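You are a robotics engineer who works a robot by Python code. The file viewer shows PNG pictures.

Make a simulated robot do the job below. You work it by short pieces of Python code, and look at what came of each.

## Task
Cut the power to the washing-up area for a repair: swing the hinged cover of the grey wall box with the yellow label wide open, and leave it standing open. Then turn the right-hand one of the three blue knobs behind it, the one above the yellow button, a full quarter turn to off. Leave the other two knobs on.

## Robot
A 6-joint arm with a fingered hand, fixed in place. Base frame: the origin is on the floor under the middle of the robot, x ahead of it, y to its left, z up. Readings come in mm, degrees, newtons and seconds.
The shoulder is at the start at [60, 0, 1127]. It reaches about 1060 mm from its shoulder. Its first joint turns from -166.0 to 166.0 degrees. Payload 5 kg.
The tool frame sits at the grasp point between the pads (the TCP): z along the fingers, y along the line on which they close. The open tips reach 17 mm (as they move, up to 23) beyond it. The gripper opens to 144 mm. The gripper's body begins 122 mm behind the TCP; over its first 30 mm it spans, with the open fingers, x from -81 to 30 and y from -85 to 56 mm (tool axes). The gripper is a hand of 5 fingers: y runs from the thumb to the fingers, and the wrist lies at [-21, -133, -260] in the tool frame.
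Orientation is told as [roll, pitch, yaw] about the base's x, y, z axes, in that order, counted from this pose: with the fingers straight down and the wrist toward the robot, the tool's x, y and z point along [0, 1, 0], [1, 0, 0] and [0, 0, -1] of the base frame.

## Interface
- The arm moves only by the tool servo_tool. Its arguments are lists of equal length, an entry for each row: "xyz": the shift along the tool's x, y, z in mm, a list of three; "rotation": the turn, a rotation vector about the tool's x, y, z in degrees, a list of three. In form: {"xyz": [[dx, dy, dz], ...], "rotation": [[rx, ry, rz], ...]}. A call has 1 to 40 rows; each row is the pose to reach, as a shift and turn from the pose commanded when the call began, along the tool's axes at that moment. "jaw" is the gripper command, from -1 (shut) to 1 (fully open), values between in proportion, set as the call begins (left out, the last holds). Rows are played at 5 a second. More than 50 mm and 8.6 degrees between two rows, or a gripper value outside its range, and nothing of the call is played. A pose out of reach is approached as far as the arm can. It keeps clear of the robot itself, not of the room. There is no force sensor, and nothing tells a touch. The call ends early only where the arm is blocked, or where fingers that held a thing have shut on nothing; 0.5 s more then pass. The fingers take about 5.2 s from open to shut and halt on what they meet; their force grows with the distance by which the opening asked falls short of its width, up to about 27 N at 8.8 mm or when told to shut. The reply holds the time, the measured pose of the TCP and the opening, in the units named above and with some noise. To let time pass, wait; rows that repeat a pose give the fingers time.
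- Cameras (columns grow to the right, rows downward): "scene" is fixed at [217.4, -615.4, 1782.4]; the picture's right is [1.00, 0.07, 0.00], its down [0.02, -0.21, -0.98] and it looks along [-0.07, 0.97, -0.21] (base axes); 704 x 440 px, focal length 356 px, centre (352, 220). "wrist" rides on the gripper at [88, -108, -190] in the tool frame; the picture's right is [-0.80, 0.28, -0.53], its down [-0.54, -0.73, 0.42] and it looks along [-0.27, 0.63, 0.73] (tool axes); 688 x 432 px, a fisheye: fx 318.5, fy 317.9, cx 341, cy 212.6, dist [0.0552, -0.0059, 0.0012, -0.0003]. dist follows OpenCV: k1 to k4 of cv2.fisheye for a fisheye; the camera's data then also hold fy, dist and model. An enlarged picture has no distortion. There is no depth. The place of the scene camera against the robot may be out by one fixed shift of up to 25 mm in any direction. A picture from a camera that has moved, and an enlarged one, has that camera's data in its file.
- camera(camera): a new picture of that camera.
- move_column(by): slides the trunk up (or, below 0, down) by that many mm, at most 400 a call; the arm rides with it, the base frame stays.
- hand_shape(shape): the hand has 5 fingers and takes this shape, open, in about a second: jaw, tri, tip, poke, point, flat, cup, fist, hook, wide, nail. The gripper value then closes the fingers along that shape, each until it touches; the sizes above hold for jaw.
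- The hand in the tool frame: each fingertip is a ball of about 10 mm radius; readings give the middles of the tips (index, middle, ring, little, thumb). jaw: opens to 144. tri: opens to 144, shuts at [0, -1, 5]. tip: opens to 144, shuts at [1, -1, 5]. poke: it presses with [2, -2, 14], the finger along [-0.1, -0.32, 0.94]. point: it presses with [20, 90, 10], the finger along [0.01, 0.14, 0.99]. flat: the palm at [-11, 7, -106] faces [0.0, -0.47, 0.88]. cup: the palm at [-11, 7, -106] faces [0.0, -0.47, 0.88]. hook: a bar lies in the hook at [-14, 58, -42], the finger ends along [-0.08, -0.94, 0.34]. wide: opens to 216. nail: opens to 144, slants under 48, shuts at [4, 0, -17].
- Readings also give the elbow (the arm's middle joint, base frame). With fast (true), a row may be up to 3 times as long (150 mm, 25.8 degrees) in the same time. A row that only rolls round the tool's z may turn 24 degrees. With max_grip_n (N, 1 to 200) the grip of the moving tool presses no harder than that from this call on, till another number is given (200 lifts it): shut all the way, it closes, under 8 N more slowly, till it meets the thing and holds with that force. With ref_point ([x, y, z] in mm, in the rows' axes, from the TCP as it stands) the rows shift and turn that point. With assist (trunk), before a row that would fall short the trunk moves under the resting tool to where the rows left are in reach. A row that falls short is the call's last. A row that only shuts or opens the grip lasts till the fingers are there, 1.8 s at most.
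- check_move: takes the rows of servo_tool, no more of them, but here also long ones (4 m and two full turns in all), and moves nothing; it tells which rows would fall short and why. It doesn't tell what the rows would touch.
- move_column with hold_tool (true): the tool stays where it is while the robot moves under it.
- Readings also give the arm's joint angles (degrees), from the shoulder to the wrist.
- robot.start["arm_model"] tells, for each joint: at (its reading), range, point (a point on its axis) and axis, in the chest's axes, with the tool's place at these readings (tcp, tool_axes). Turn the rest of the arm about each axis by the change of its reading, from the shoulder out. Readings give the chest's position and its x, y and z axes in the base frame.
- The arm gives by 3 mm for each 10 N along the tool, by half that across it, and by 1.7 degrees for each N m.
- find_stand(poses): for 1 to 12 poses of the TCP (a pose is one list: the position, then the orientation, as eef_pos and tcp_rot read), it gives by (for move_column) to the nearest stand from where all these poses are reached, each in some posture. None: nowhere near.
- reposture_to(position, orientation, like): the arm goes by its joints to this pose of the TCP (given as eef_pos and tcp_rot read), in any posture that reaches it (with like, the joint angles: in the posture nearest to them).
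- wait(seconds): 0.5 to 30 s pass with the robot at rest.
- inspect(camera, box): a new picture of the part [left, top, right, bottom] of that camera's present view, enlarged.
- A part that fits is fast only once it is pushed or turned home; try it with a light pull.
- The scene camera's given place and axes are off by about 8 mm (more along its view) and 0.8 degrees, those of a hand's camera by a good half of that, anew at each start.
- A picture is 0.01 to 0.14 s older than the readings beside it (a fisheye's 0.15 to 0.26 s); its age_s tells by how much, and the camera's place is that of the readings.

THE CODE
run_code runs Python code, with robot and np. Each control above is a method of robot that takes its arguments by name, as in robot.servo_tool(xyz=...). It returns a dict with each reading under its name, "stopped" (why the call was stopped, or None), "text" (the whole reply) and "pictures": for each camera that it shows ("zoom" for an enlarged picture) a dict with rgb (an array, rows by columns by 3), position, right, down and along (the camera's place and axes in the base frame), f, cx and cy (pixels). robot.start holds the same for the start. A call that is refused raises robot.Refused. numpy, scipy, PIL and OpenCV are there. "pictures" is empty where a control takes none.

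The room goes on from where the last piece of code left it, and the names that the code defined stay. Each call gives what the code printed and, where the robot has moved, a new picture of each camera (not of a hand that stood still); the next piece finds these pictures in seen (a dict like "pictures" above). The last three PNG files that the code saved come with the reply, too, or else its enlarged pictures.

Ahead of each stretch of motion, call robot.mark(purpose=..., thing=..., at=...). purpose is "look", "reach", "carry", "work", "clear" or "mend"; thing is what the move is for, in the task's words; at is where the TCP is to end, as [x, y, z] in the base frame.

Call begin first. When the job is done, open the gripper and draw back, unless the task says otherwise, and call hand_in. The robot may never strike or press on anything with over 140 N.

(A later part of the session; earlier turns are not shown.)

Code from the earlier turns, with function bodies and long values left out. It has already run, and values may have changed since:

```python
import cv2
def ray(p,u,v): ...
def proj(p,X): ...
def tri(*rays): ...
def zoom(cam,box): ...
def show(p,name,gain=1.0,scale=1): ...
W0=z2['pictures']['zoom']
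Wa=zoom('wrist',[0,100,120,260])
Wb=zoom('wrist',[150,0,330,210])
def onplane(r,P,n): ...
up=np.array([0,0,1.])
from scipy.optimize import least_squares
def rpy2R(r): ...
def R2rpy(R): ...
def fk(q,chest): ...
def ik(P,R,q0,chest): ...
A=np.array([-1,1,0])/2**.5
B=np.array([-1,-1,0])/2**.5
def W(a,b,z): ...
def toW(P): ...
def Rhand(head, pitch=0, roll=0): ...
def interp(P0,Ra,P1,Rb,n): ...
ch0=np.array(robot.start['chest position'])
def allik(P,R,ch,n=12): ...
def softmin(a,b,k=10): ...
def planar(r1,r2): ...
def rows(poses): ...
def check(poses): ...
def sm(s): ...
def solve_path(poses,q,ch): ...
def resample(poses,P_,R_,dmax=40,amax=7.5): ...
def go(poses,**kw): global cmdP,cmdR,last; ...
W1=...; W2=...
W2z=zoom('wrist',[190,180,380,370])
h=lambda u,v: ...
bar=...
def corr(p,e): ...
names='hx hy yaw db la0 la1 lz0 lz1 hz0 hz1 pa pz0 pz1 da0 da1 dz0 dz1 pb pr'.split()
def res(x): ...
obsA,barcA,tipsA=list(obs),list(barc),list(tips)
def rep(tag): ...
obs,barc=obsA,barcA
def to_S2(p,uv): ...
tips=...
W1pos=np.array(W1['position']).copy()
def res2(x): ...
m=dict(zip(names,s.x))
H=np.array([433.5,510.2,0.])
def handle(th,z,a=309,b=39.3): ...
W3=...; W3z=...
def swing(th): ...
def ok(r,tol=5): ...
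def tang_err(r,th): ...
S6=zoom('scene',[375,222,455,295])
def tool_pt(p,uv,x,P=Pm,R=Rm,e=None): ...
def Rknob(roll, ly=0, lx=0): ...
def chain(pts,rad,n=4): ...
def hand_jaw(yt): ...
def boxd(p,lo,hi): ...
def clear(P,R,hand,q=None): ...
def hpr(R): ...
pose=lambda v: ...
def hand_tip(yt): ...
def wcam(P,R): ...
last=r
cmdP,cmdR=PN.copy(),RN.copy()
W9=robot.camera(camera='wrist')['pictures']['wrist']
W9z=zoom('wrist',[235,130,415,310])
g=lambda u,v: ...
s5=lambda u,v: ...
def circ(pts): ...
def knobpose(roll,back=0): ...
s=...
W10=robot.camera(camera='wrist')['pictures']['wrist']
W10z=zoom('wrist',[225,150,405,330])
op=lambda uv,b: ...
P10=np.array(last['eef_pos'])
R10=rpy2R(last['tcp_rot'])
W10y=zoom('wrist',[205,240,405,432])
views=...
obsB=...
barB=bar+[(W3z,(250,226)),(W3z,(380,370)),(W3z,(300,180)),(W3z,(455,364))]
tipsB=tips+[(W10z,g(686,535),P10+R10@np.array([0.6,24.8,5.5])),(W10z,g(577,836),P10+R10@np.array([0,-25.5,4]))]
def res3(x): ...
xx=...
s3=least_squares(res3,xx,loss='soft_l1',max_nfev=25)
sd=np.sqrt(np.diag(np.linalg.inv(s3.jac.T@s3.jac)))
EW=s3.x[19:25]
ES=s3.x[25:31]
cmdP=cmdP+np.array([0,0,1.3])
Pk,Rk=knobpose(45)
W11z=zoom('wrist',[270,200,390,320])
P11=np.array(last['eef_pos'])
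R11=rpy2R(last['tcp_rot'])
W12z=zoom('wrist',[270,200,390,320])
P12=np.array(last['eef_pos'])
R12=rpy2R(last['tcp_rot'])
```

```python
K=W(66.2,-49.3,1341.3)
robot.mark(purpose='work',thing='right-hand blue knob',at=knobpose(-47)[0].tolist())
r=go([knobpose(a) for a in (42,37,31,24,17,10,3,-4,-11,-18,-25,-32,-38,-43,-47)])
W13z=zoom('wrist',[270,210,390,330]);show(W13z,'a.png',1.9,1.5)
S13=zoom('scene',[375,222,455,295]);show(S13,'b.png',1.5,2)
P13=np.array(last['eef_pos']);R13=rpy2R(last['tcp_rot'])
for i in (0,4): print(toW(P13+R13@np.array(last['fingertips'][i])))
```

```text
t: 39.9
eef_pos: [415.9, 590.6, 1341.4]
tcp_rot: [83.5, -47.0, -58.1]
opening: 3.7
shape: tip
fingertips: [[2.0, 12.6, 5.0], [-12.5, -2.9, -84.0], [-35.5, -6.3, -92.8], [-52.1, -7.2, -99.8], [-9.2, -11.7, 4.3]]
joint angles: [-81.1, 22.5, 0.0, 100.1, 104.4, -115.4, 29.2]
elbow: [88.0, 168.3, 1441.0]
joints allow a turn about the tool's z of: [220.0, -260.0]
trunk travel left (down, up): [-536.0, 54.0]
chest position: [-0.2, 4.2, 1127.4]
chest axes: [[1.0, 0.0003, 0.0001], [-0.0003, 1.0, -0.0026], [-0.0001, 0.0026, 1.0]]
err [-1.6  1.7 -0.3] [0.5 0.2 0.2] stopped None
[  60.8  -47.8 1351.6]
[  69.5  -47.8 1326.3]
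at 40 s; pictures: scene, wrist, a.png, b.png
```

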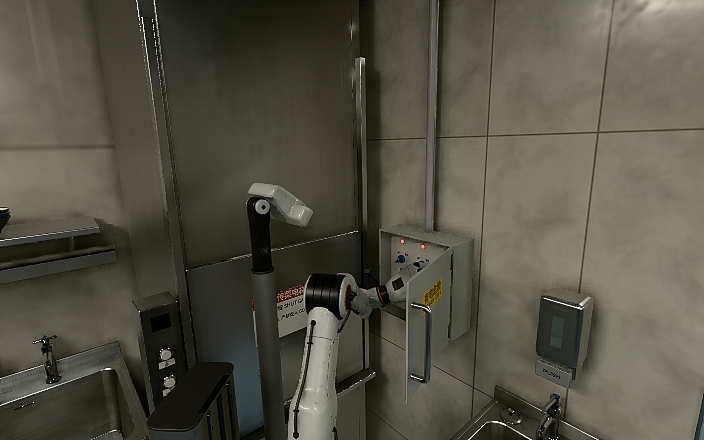

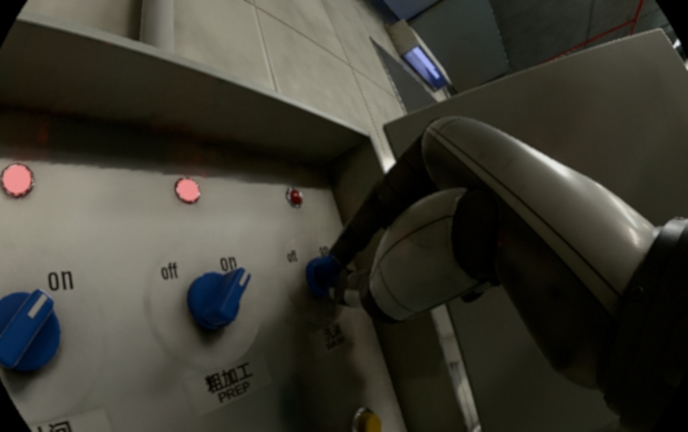

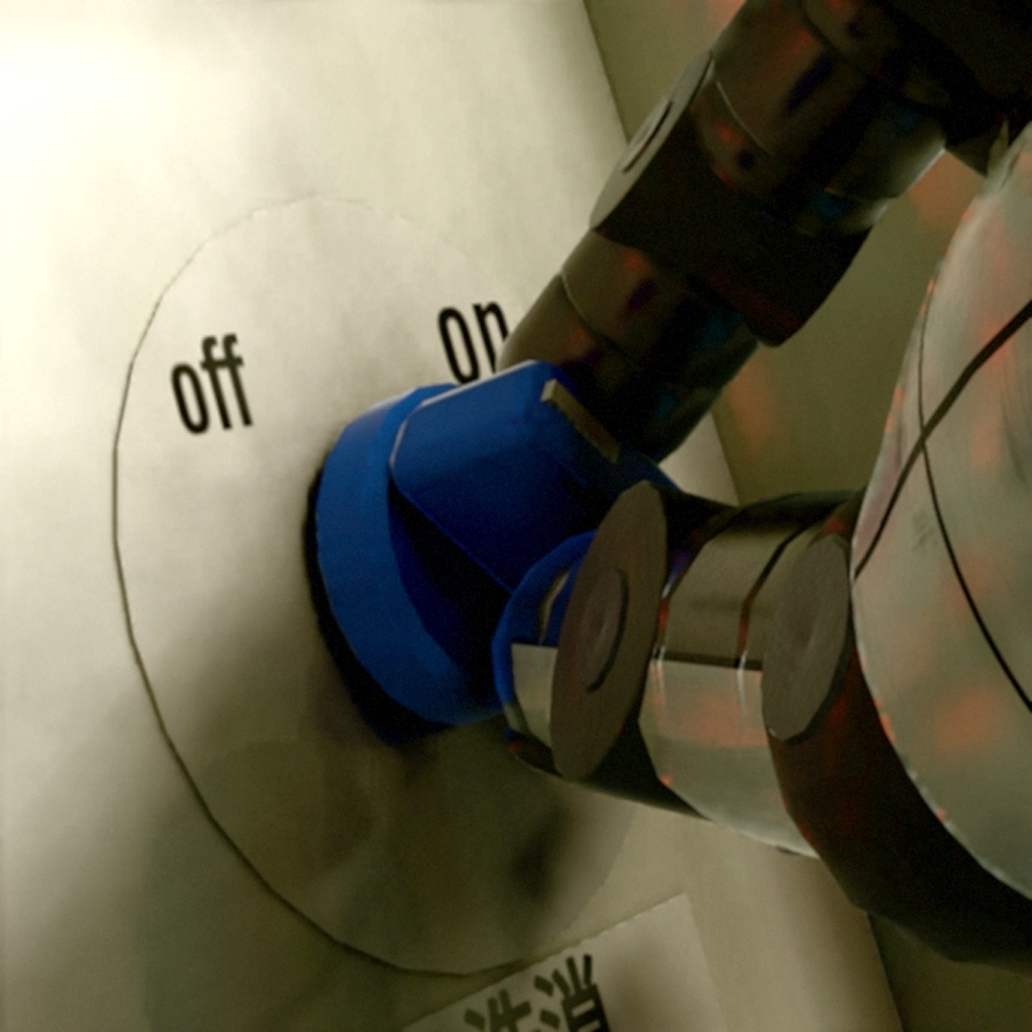

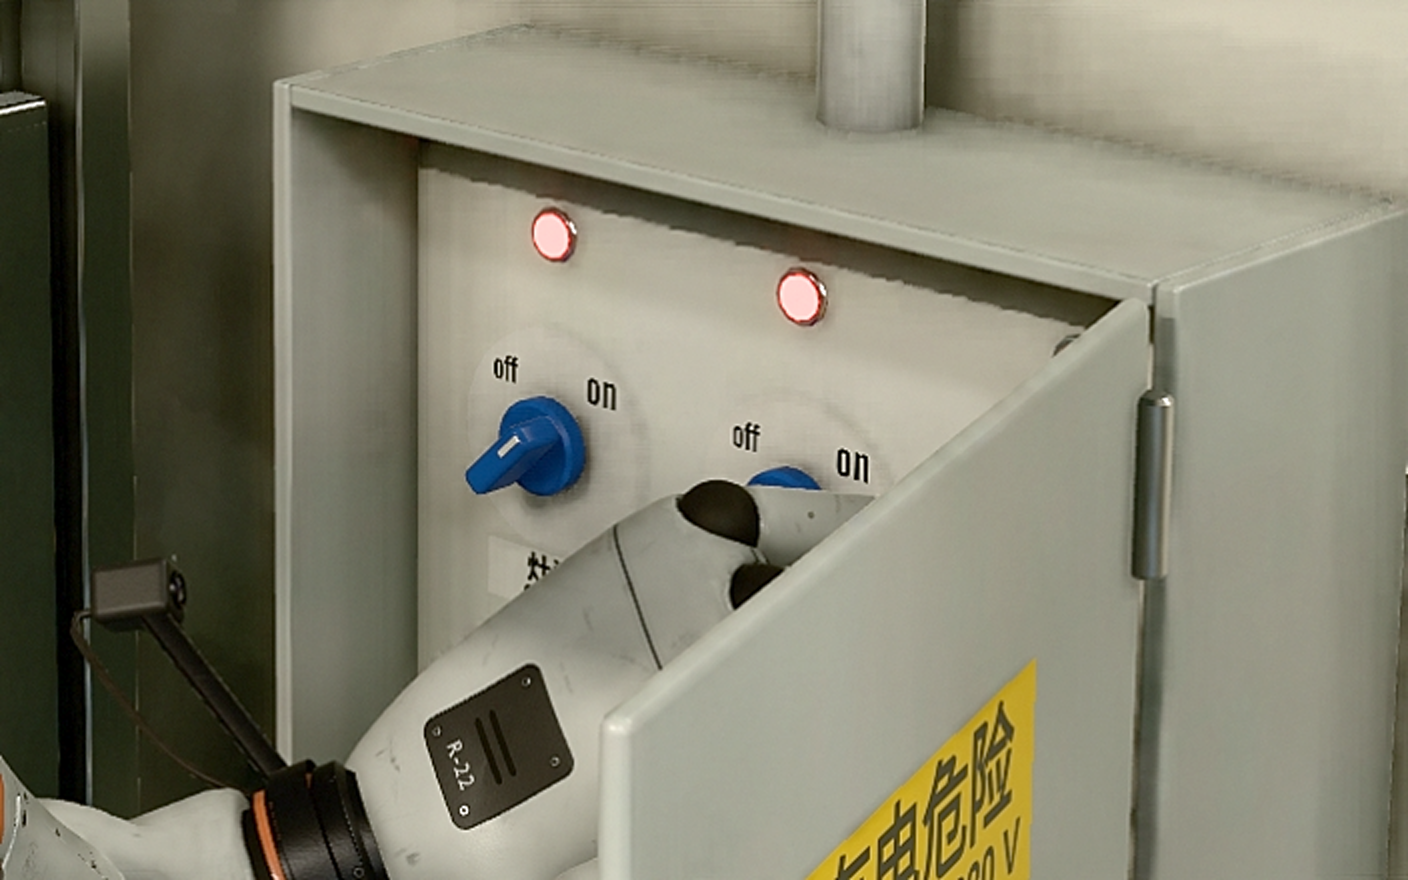

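```python
def ang(p,a,b,bb):
    c=corr(p,EW);X=[toW(onplane(ray(c,*g(*u)),W(0,bb,0),B)) for u in (a,b)];d=X[0]-X[1]
    return round(float(np.degrees(np.arctan2(-d[0],d[2]))),1),X[0],X[1]
print('before foot',ang(W11z,(360,596),(612,740),-62),'\nmark',ang(W11z,(474,471),(565,525),-42))
print('now foot',ang(W13z,(393,478),(510,592),-62),'\nmark',ang(W13z,(553,380),(620,449),-42))
op=lambda uv,b:toW(onplane(ray(corr(W13z,EW),*g(*uv)),W(0,b,0),B))
c,rr=circ([op(u,-71.4) for u in [(115,510),(160,300),(320,198),(420,222),(200,805),(340,944),(460,975),(720,440)]]);print(c,rr)
o=op((212,386),-71.4);print('off label',np.degrees(np.arctan2(-(o[0]-c[0]),o[2]-c[1])))
```

```text
before foot (43.3, array([  57.3,  -62. , 1351.9]), array([  77.3,  -62. , 1330.7])) 
mark (43.1, array([  54.4,  -42. , 1350.8]), array([  61.2,  -42. , 1343.5]))
now foot (-43.3, array([  75.7,  -62. , 1348.5]), array([  63.6,  -62. , 1335.6])) 
mark (-43.7, array([  74.6,  -42. , 1351.9]), array([  67.6,  -42. , 1344.6]))
[  55.  1338.1] 44.59973345021562
off label -53.274197446275316
at 40 s; pictures: none, as the robot has not moved
```

```python
robot.mark(purpose='work',thing='right-hand blue knob',at=knobpose(-55)[0].tolist())
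r=go([knobpose(a) for a in (-51,-55)])
W14z=zoom('wrist',[270,210,390,330]);show(W14z,'a.png',2.2,1.5)
```

```text
t: 40.7
eef_pos: [416.6, 591.1, 1340.1]
tcp_rot: [85.2, -54.9, -60.5]
opening: 5.0
shape: tip
fingertips: [[1.2, 13.7, 5.0], [-12.5, -2.9, -84.0], [-35.5, -6.3, -92.8], [-52.1, -7.2, -99.8], [-7.9, -12.5, 4.3]]
joint angles: [-80.2, 23.2, 0.0, 101.8, 100.7, -118.0, 26.5]
elbow: [89.4, 174.5, 1437.3]
joints allow a turn about the tool's z of: [210.0, -130.0]
trunk travel left (down, up): [-536.0, 54.0]
chest position: [-0.3, 4.2, 1127.3]
chest axes: [[1.0, 0.0001, 0.0001], [-0.0001, 1.0, -0.0026], [-0.0001, 0.0026, 1.0]]
err [-0.8  2.1 -1.5] [0.4 0.2 0.3] stopped None
at 41 s; pictures: scene, wrist, a.png
```

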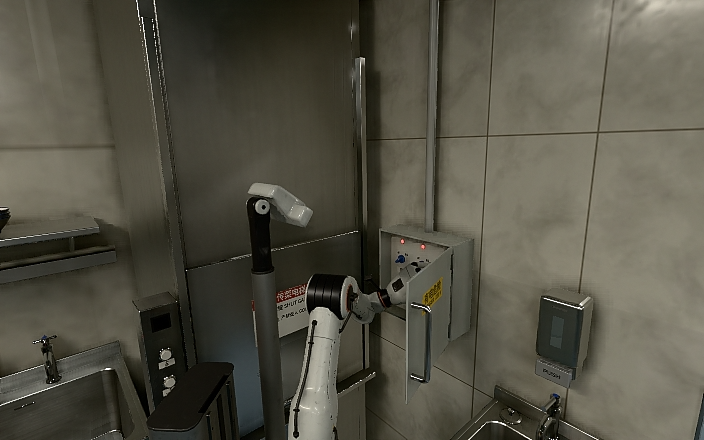

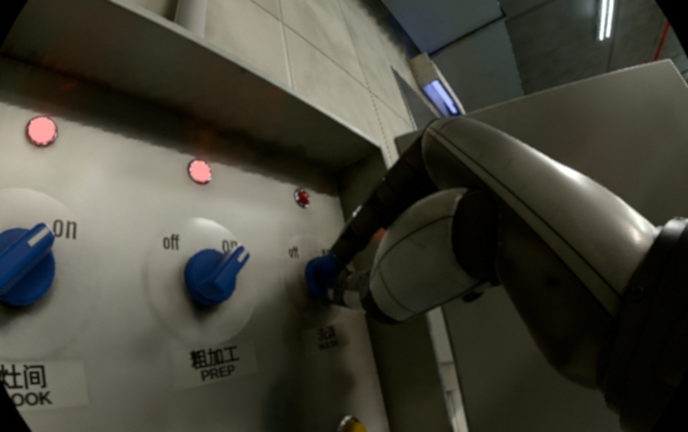

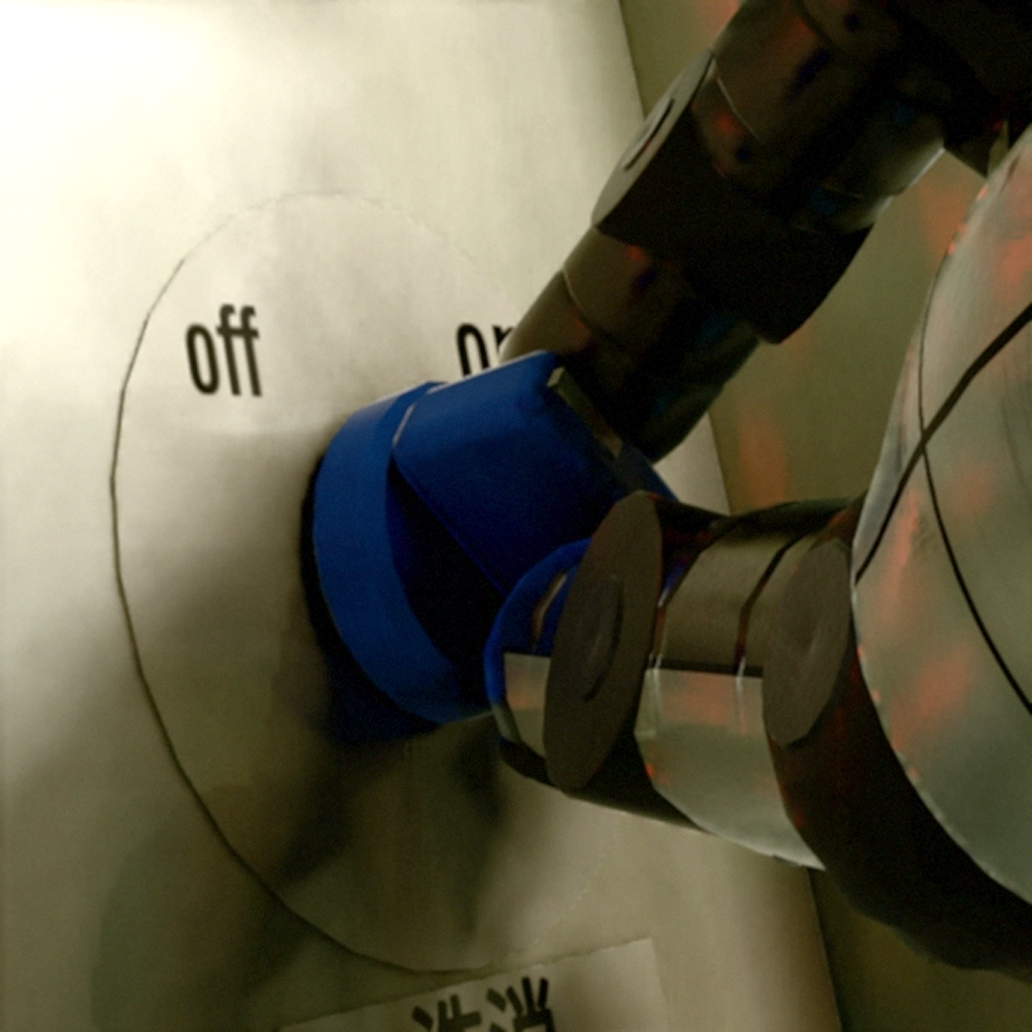

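```python
a1=ang(W14z,(395,460),(502,597),-62);a2=ang(W14z,(561,367),(624,448),-42);print(a1,a2)
zt=cmdR[:,2];Pr,Rr=cmdP.copy(),cmdR.copy()
out=[(Pr+d*B+max(0,d-10)*0.3*A,Rr) for d in (8,22,45,75,105,130,145)]
Q=solve_path(out,np.array(last['joint angles']),ch0)
for (P,R),q in zip(out,Q): print(q,clear(P,R,hand_tip(25),q))
c=check(out)
if c['text'].startswith('every') and -49<a1[0]<-42:
    robot.mark(purpose='clear',thing='right-hand blue knob',at=out[-1][0].tolist())
    r=go([(Pr,Rr)],jaw=-0.58)
    r=go(out)
    W15z=zoom('wrist',[130,130,400,400]);show(W15z,'a.png',1.7,1.5)
```

```text
(-42.9, array([  77.8,  -62. , 1347.7]), array([  65.7,  -62. , 1334.5])) (-44.8, array([  76.9,  -42. , 1351. ]), array([  69.7,  -42. , 1343.7]))
[ -80.5   22.7    0.   102.8  101.3 -118.9   26.5] {'door': (17, 63), 'handle': (135, 93), 'box': (14, 68), 'side': (128, 80), 'k2': (37, 73)}
[ -81.8   21.4    0.   104.7  103.  -120.6   27.5] {'door': (24, 63), 'handle': (141, 93), 'box': (28, 68), 'side': (125, 80), 'k2': (43, 71)}
[ -84.    19.5    0.   107.5  106.1 -123.7   29.3] {'door': (38, 63), 'handle': (152, 93), 'box': (51, 68), 'side': (118, 80), 'k2': (53, 69)}
[ -87.    17.2    0.   110.8  110.5 -127.9   31.7] {'door': (56, 63), 'handle': (165, 94), 'box': (70, 20), 'side': (109, 80), 'k2': (68, 68)}
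[ -90.2   15.     0.   113.8  115.4 -132.4   34.4] {'door': (73, 63), 'handle': (176, 8), 'box': (95, 20), 'side': (100, 80), 'k2': (90, 68)}
[ -93.1   13.4    0.   116.   119.9 -136.5   36.9] {'door': (88, 63), 'handle': (171, 8), 'box': (117, 20), 'side': (92, 80), 'k2': (112, 68)}
[ -94.9   12.5    0.   117.2  122.9 -139.1   38.5] {'door': (97, 63), 'handle': (170, 8), 'box': (131, 20), 'side': (88, 80), 'k2': (125, 68)}
every row is in reach
fingertips at the last pose, as now bent (base frame): [[294.0, 512.0, 1353.0], [213.0, 472.0, 1335.0], [212.0, 451.0, 1319.0], [211.0, 437.0, 1309.0], [289.0, 517.0, 1326.0]]
t: 42.2
eef_pos: [417.1, 589.6, 1341.1]
tcp_rot: [85.4, -55.4, -60.9]
opening: 31.0
shape: tip
fingertips: [[-0.2, 25.9, 6.3], [-12.2, -5.6, -70.2], [-35.1, -8.5, -83.6], [-51.4, -10.7, -90.0], [-0.4, -27.7, 4.4]]
joint angles: [-80.0, 23.3, 0.0, 101.9, 100.5, -118.2, 26.3]
elbow: [90.5, 172.9, 1436.1]
joints allow a turn about the tool's z of: [210.0, -130.0]
trunk travel left (down, up): [-536.0, 54.0]
chest position: [0.3, 3.8, 1127.0]
chest axes: [[1.0, -0.0001, 0.0], [0.0001, 1.0, -0.002], [0.0, 0.002, 1.0]]
err [-0.3  0.6 -0.5] [ 0.1 -0.1  0.1] stopped None
t: 44.3
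eef_pos: [290.0, 516.0, 1339.0]
tcp_rot: [85.4, -55.4, -60.9]
opening: 31.0
shape: tip
fingertips: [[2.5, 25.2, 5.5], [-14.6, -5.4, -67.8], [-34.9, -10.5, -78.7], [-51.7, -11.0, -87.8], [0.6, -27.1, 4.7]]
joint angles: [-94.5, 12.3, 0.0, 117.6, 122.6, -139.0, 39.0]
elbow: [51.7, 113.9, 1461.4]
joints allow a turn about the tool's z of: [210.0, -120.0]
trunk travel left (down, up): [-536.0, 54.0]
chest position: [-0.1, 3.6, 1127.0]
chest axes: [[1.0, 0.0, 0.0003], [0.0, 1.0, -0.0018], [-0.0003, 0.0018, 1.0]]
err [ 3.8  0.9 -2.6] [ 0.1 -0.1  0.1] stopped None
at 44 s; pictures: scene, wrist, a.png
```

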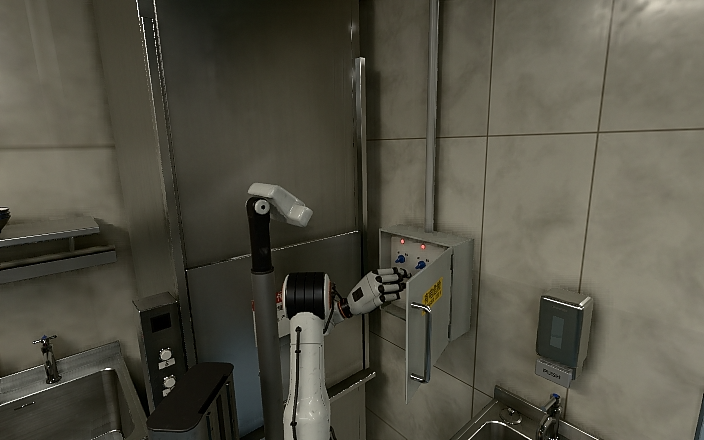

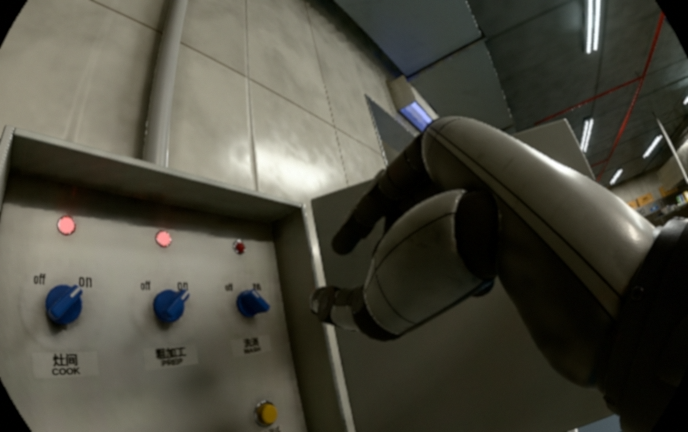

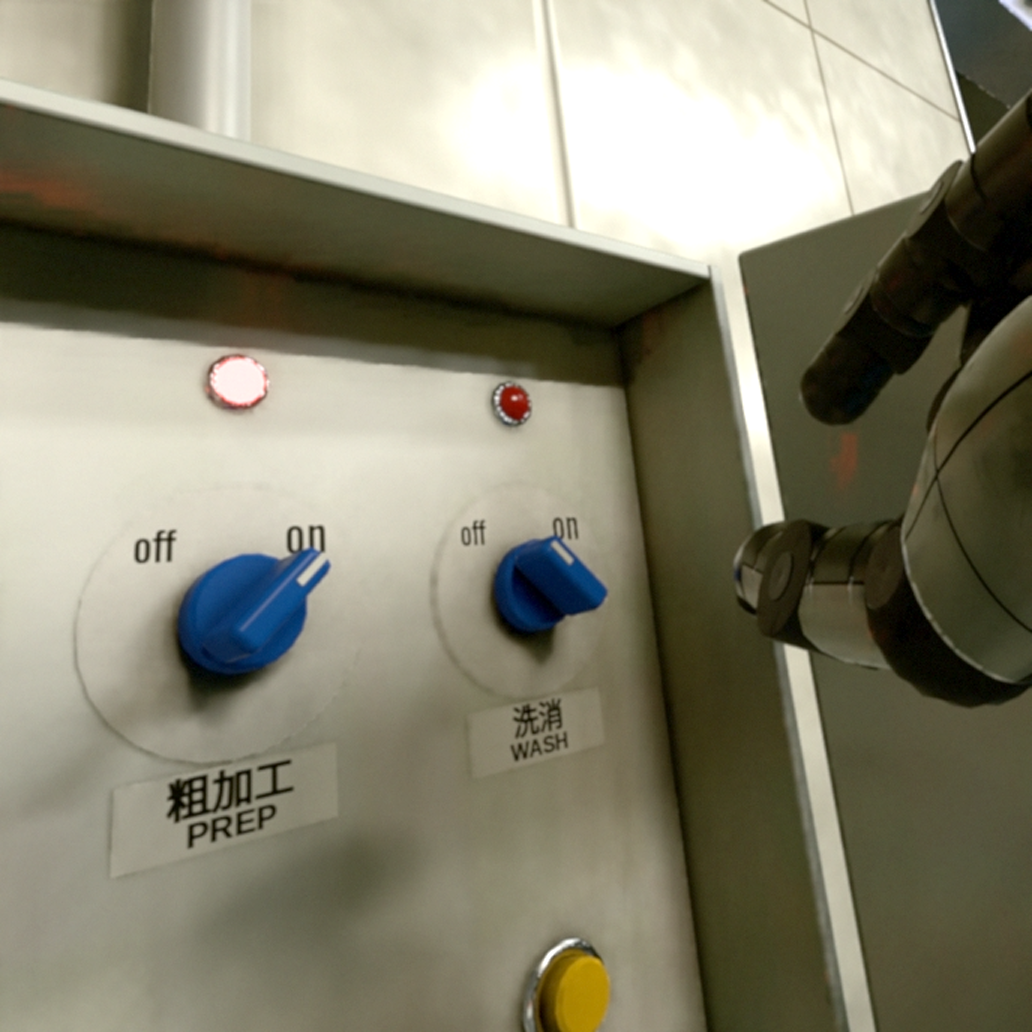

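```python
Wf=corr(zoom('wrist',[20,200,300,400]),EW);Wk=corr(zoom('wrist',[205,255,300,350]),EW)
def rect(p,b,a0,a1,z0,z1,k):
    aa,zz=np.meshgrid(np.arange(a1,a0,-1/k),np.arange(z1,z0,-1/k))
    X=H+aa[...,None]*A+b*B+zz[...,None]*up-p['position']
    d=X@p['along']
    return cv2.remap(p['rgb'],(p['cx']+p['f']*(X@p['right'])/d-.5).astype('f4'),(p['cy']+p['f']*(X@p['down'])/d-.5).astype('f4'),cv2.INTER_CUBIC)
im=rect(Wf,-42,20,320,1290,1420,4);show(im,'a.png',1.7)
im=rect(Wk,-42,30,110,1300,1380,10).copy()
cv2.line(im,(440-300,400-300),(440+300,400+300),(255,60,0),1);show(im,'b.png',1.8)
Sf=zoom('scene',[375,222,455,295]);show(Sf,'c.png',1.5)
print(clear(cmdP,cmdR,hand_tip(82)))
```

```text
{'door': (71, 20), 'handle': (170, 8), 'box': (115, 20), 'side': (88, 80), 'k2': (124, 68)}
at 44 s; pictures: a.png, b.png, c.png
```

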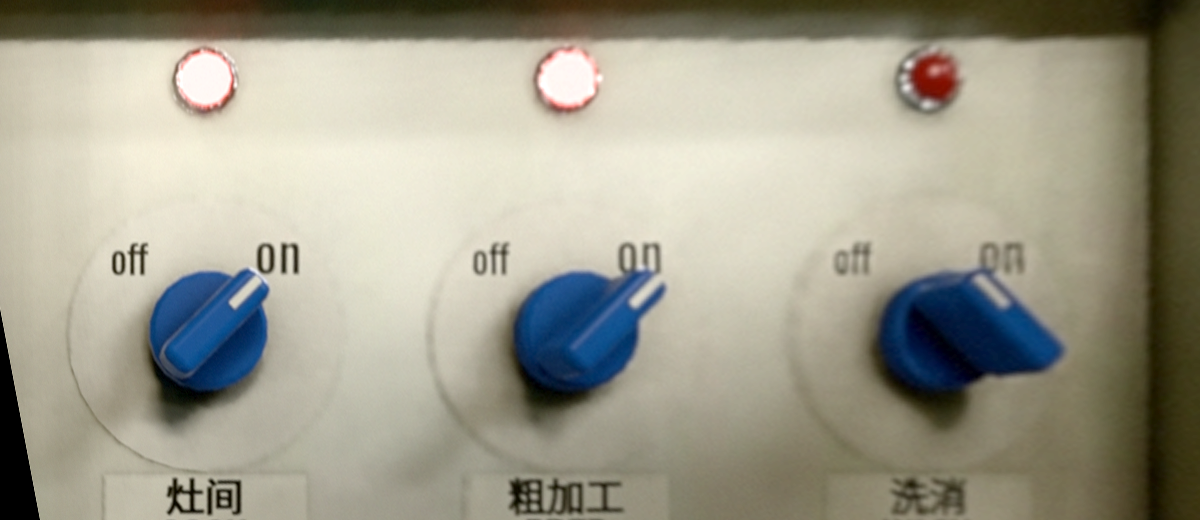

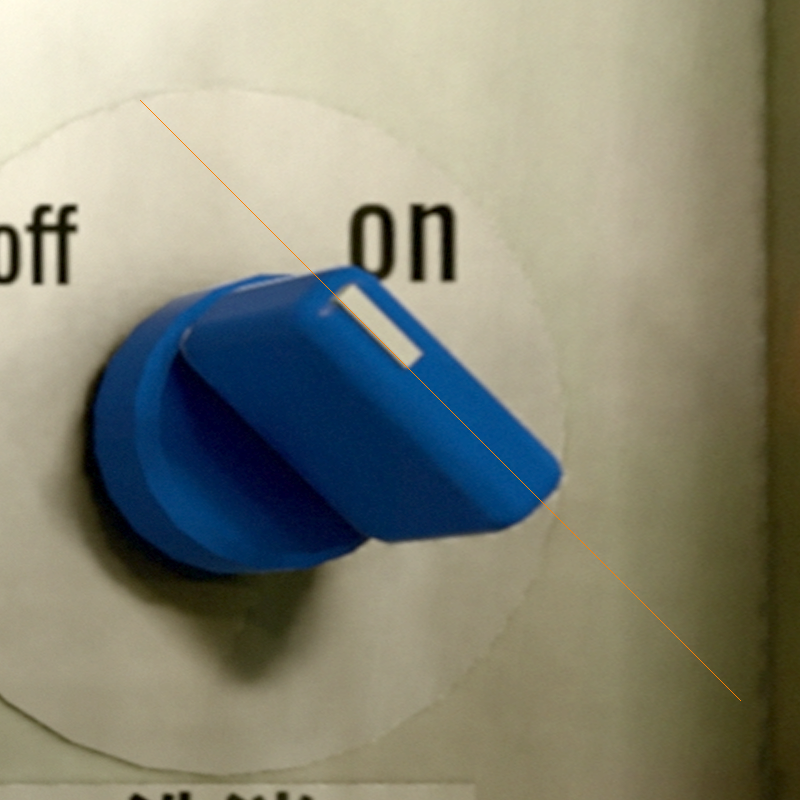

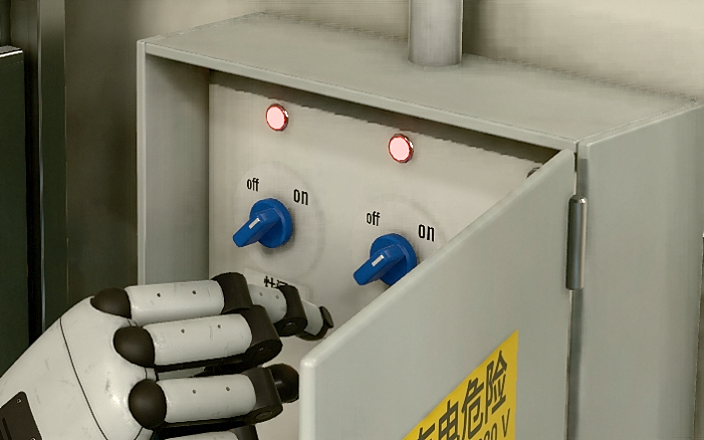

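Request:
hand_in()

```text
Handed in.
```

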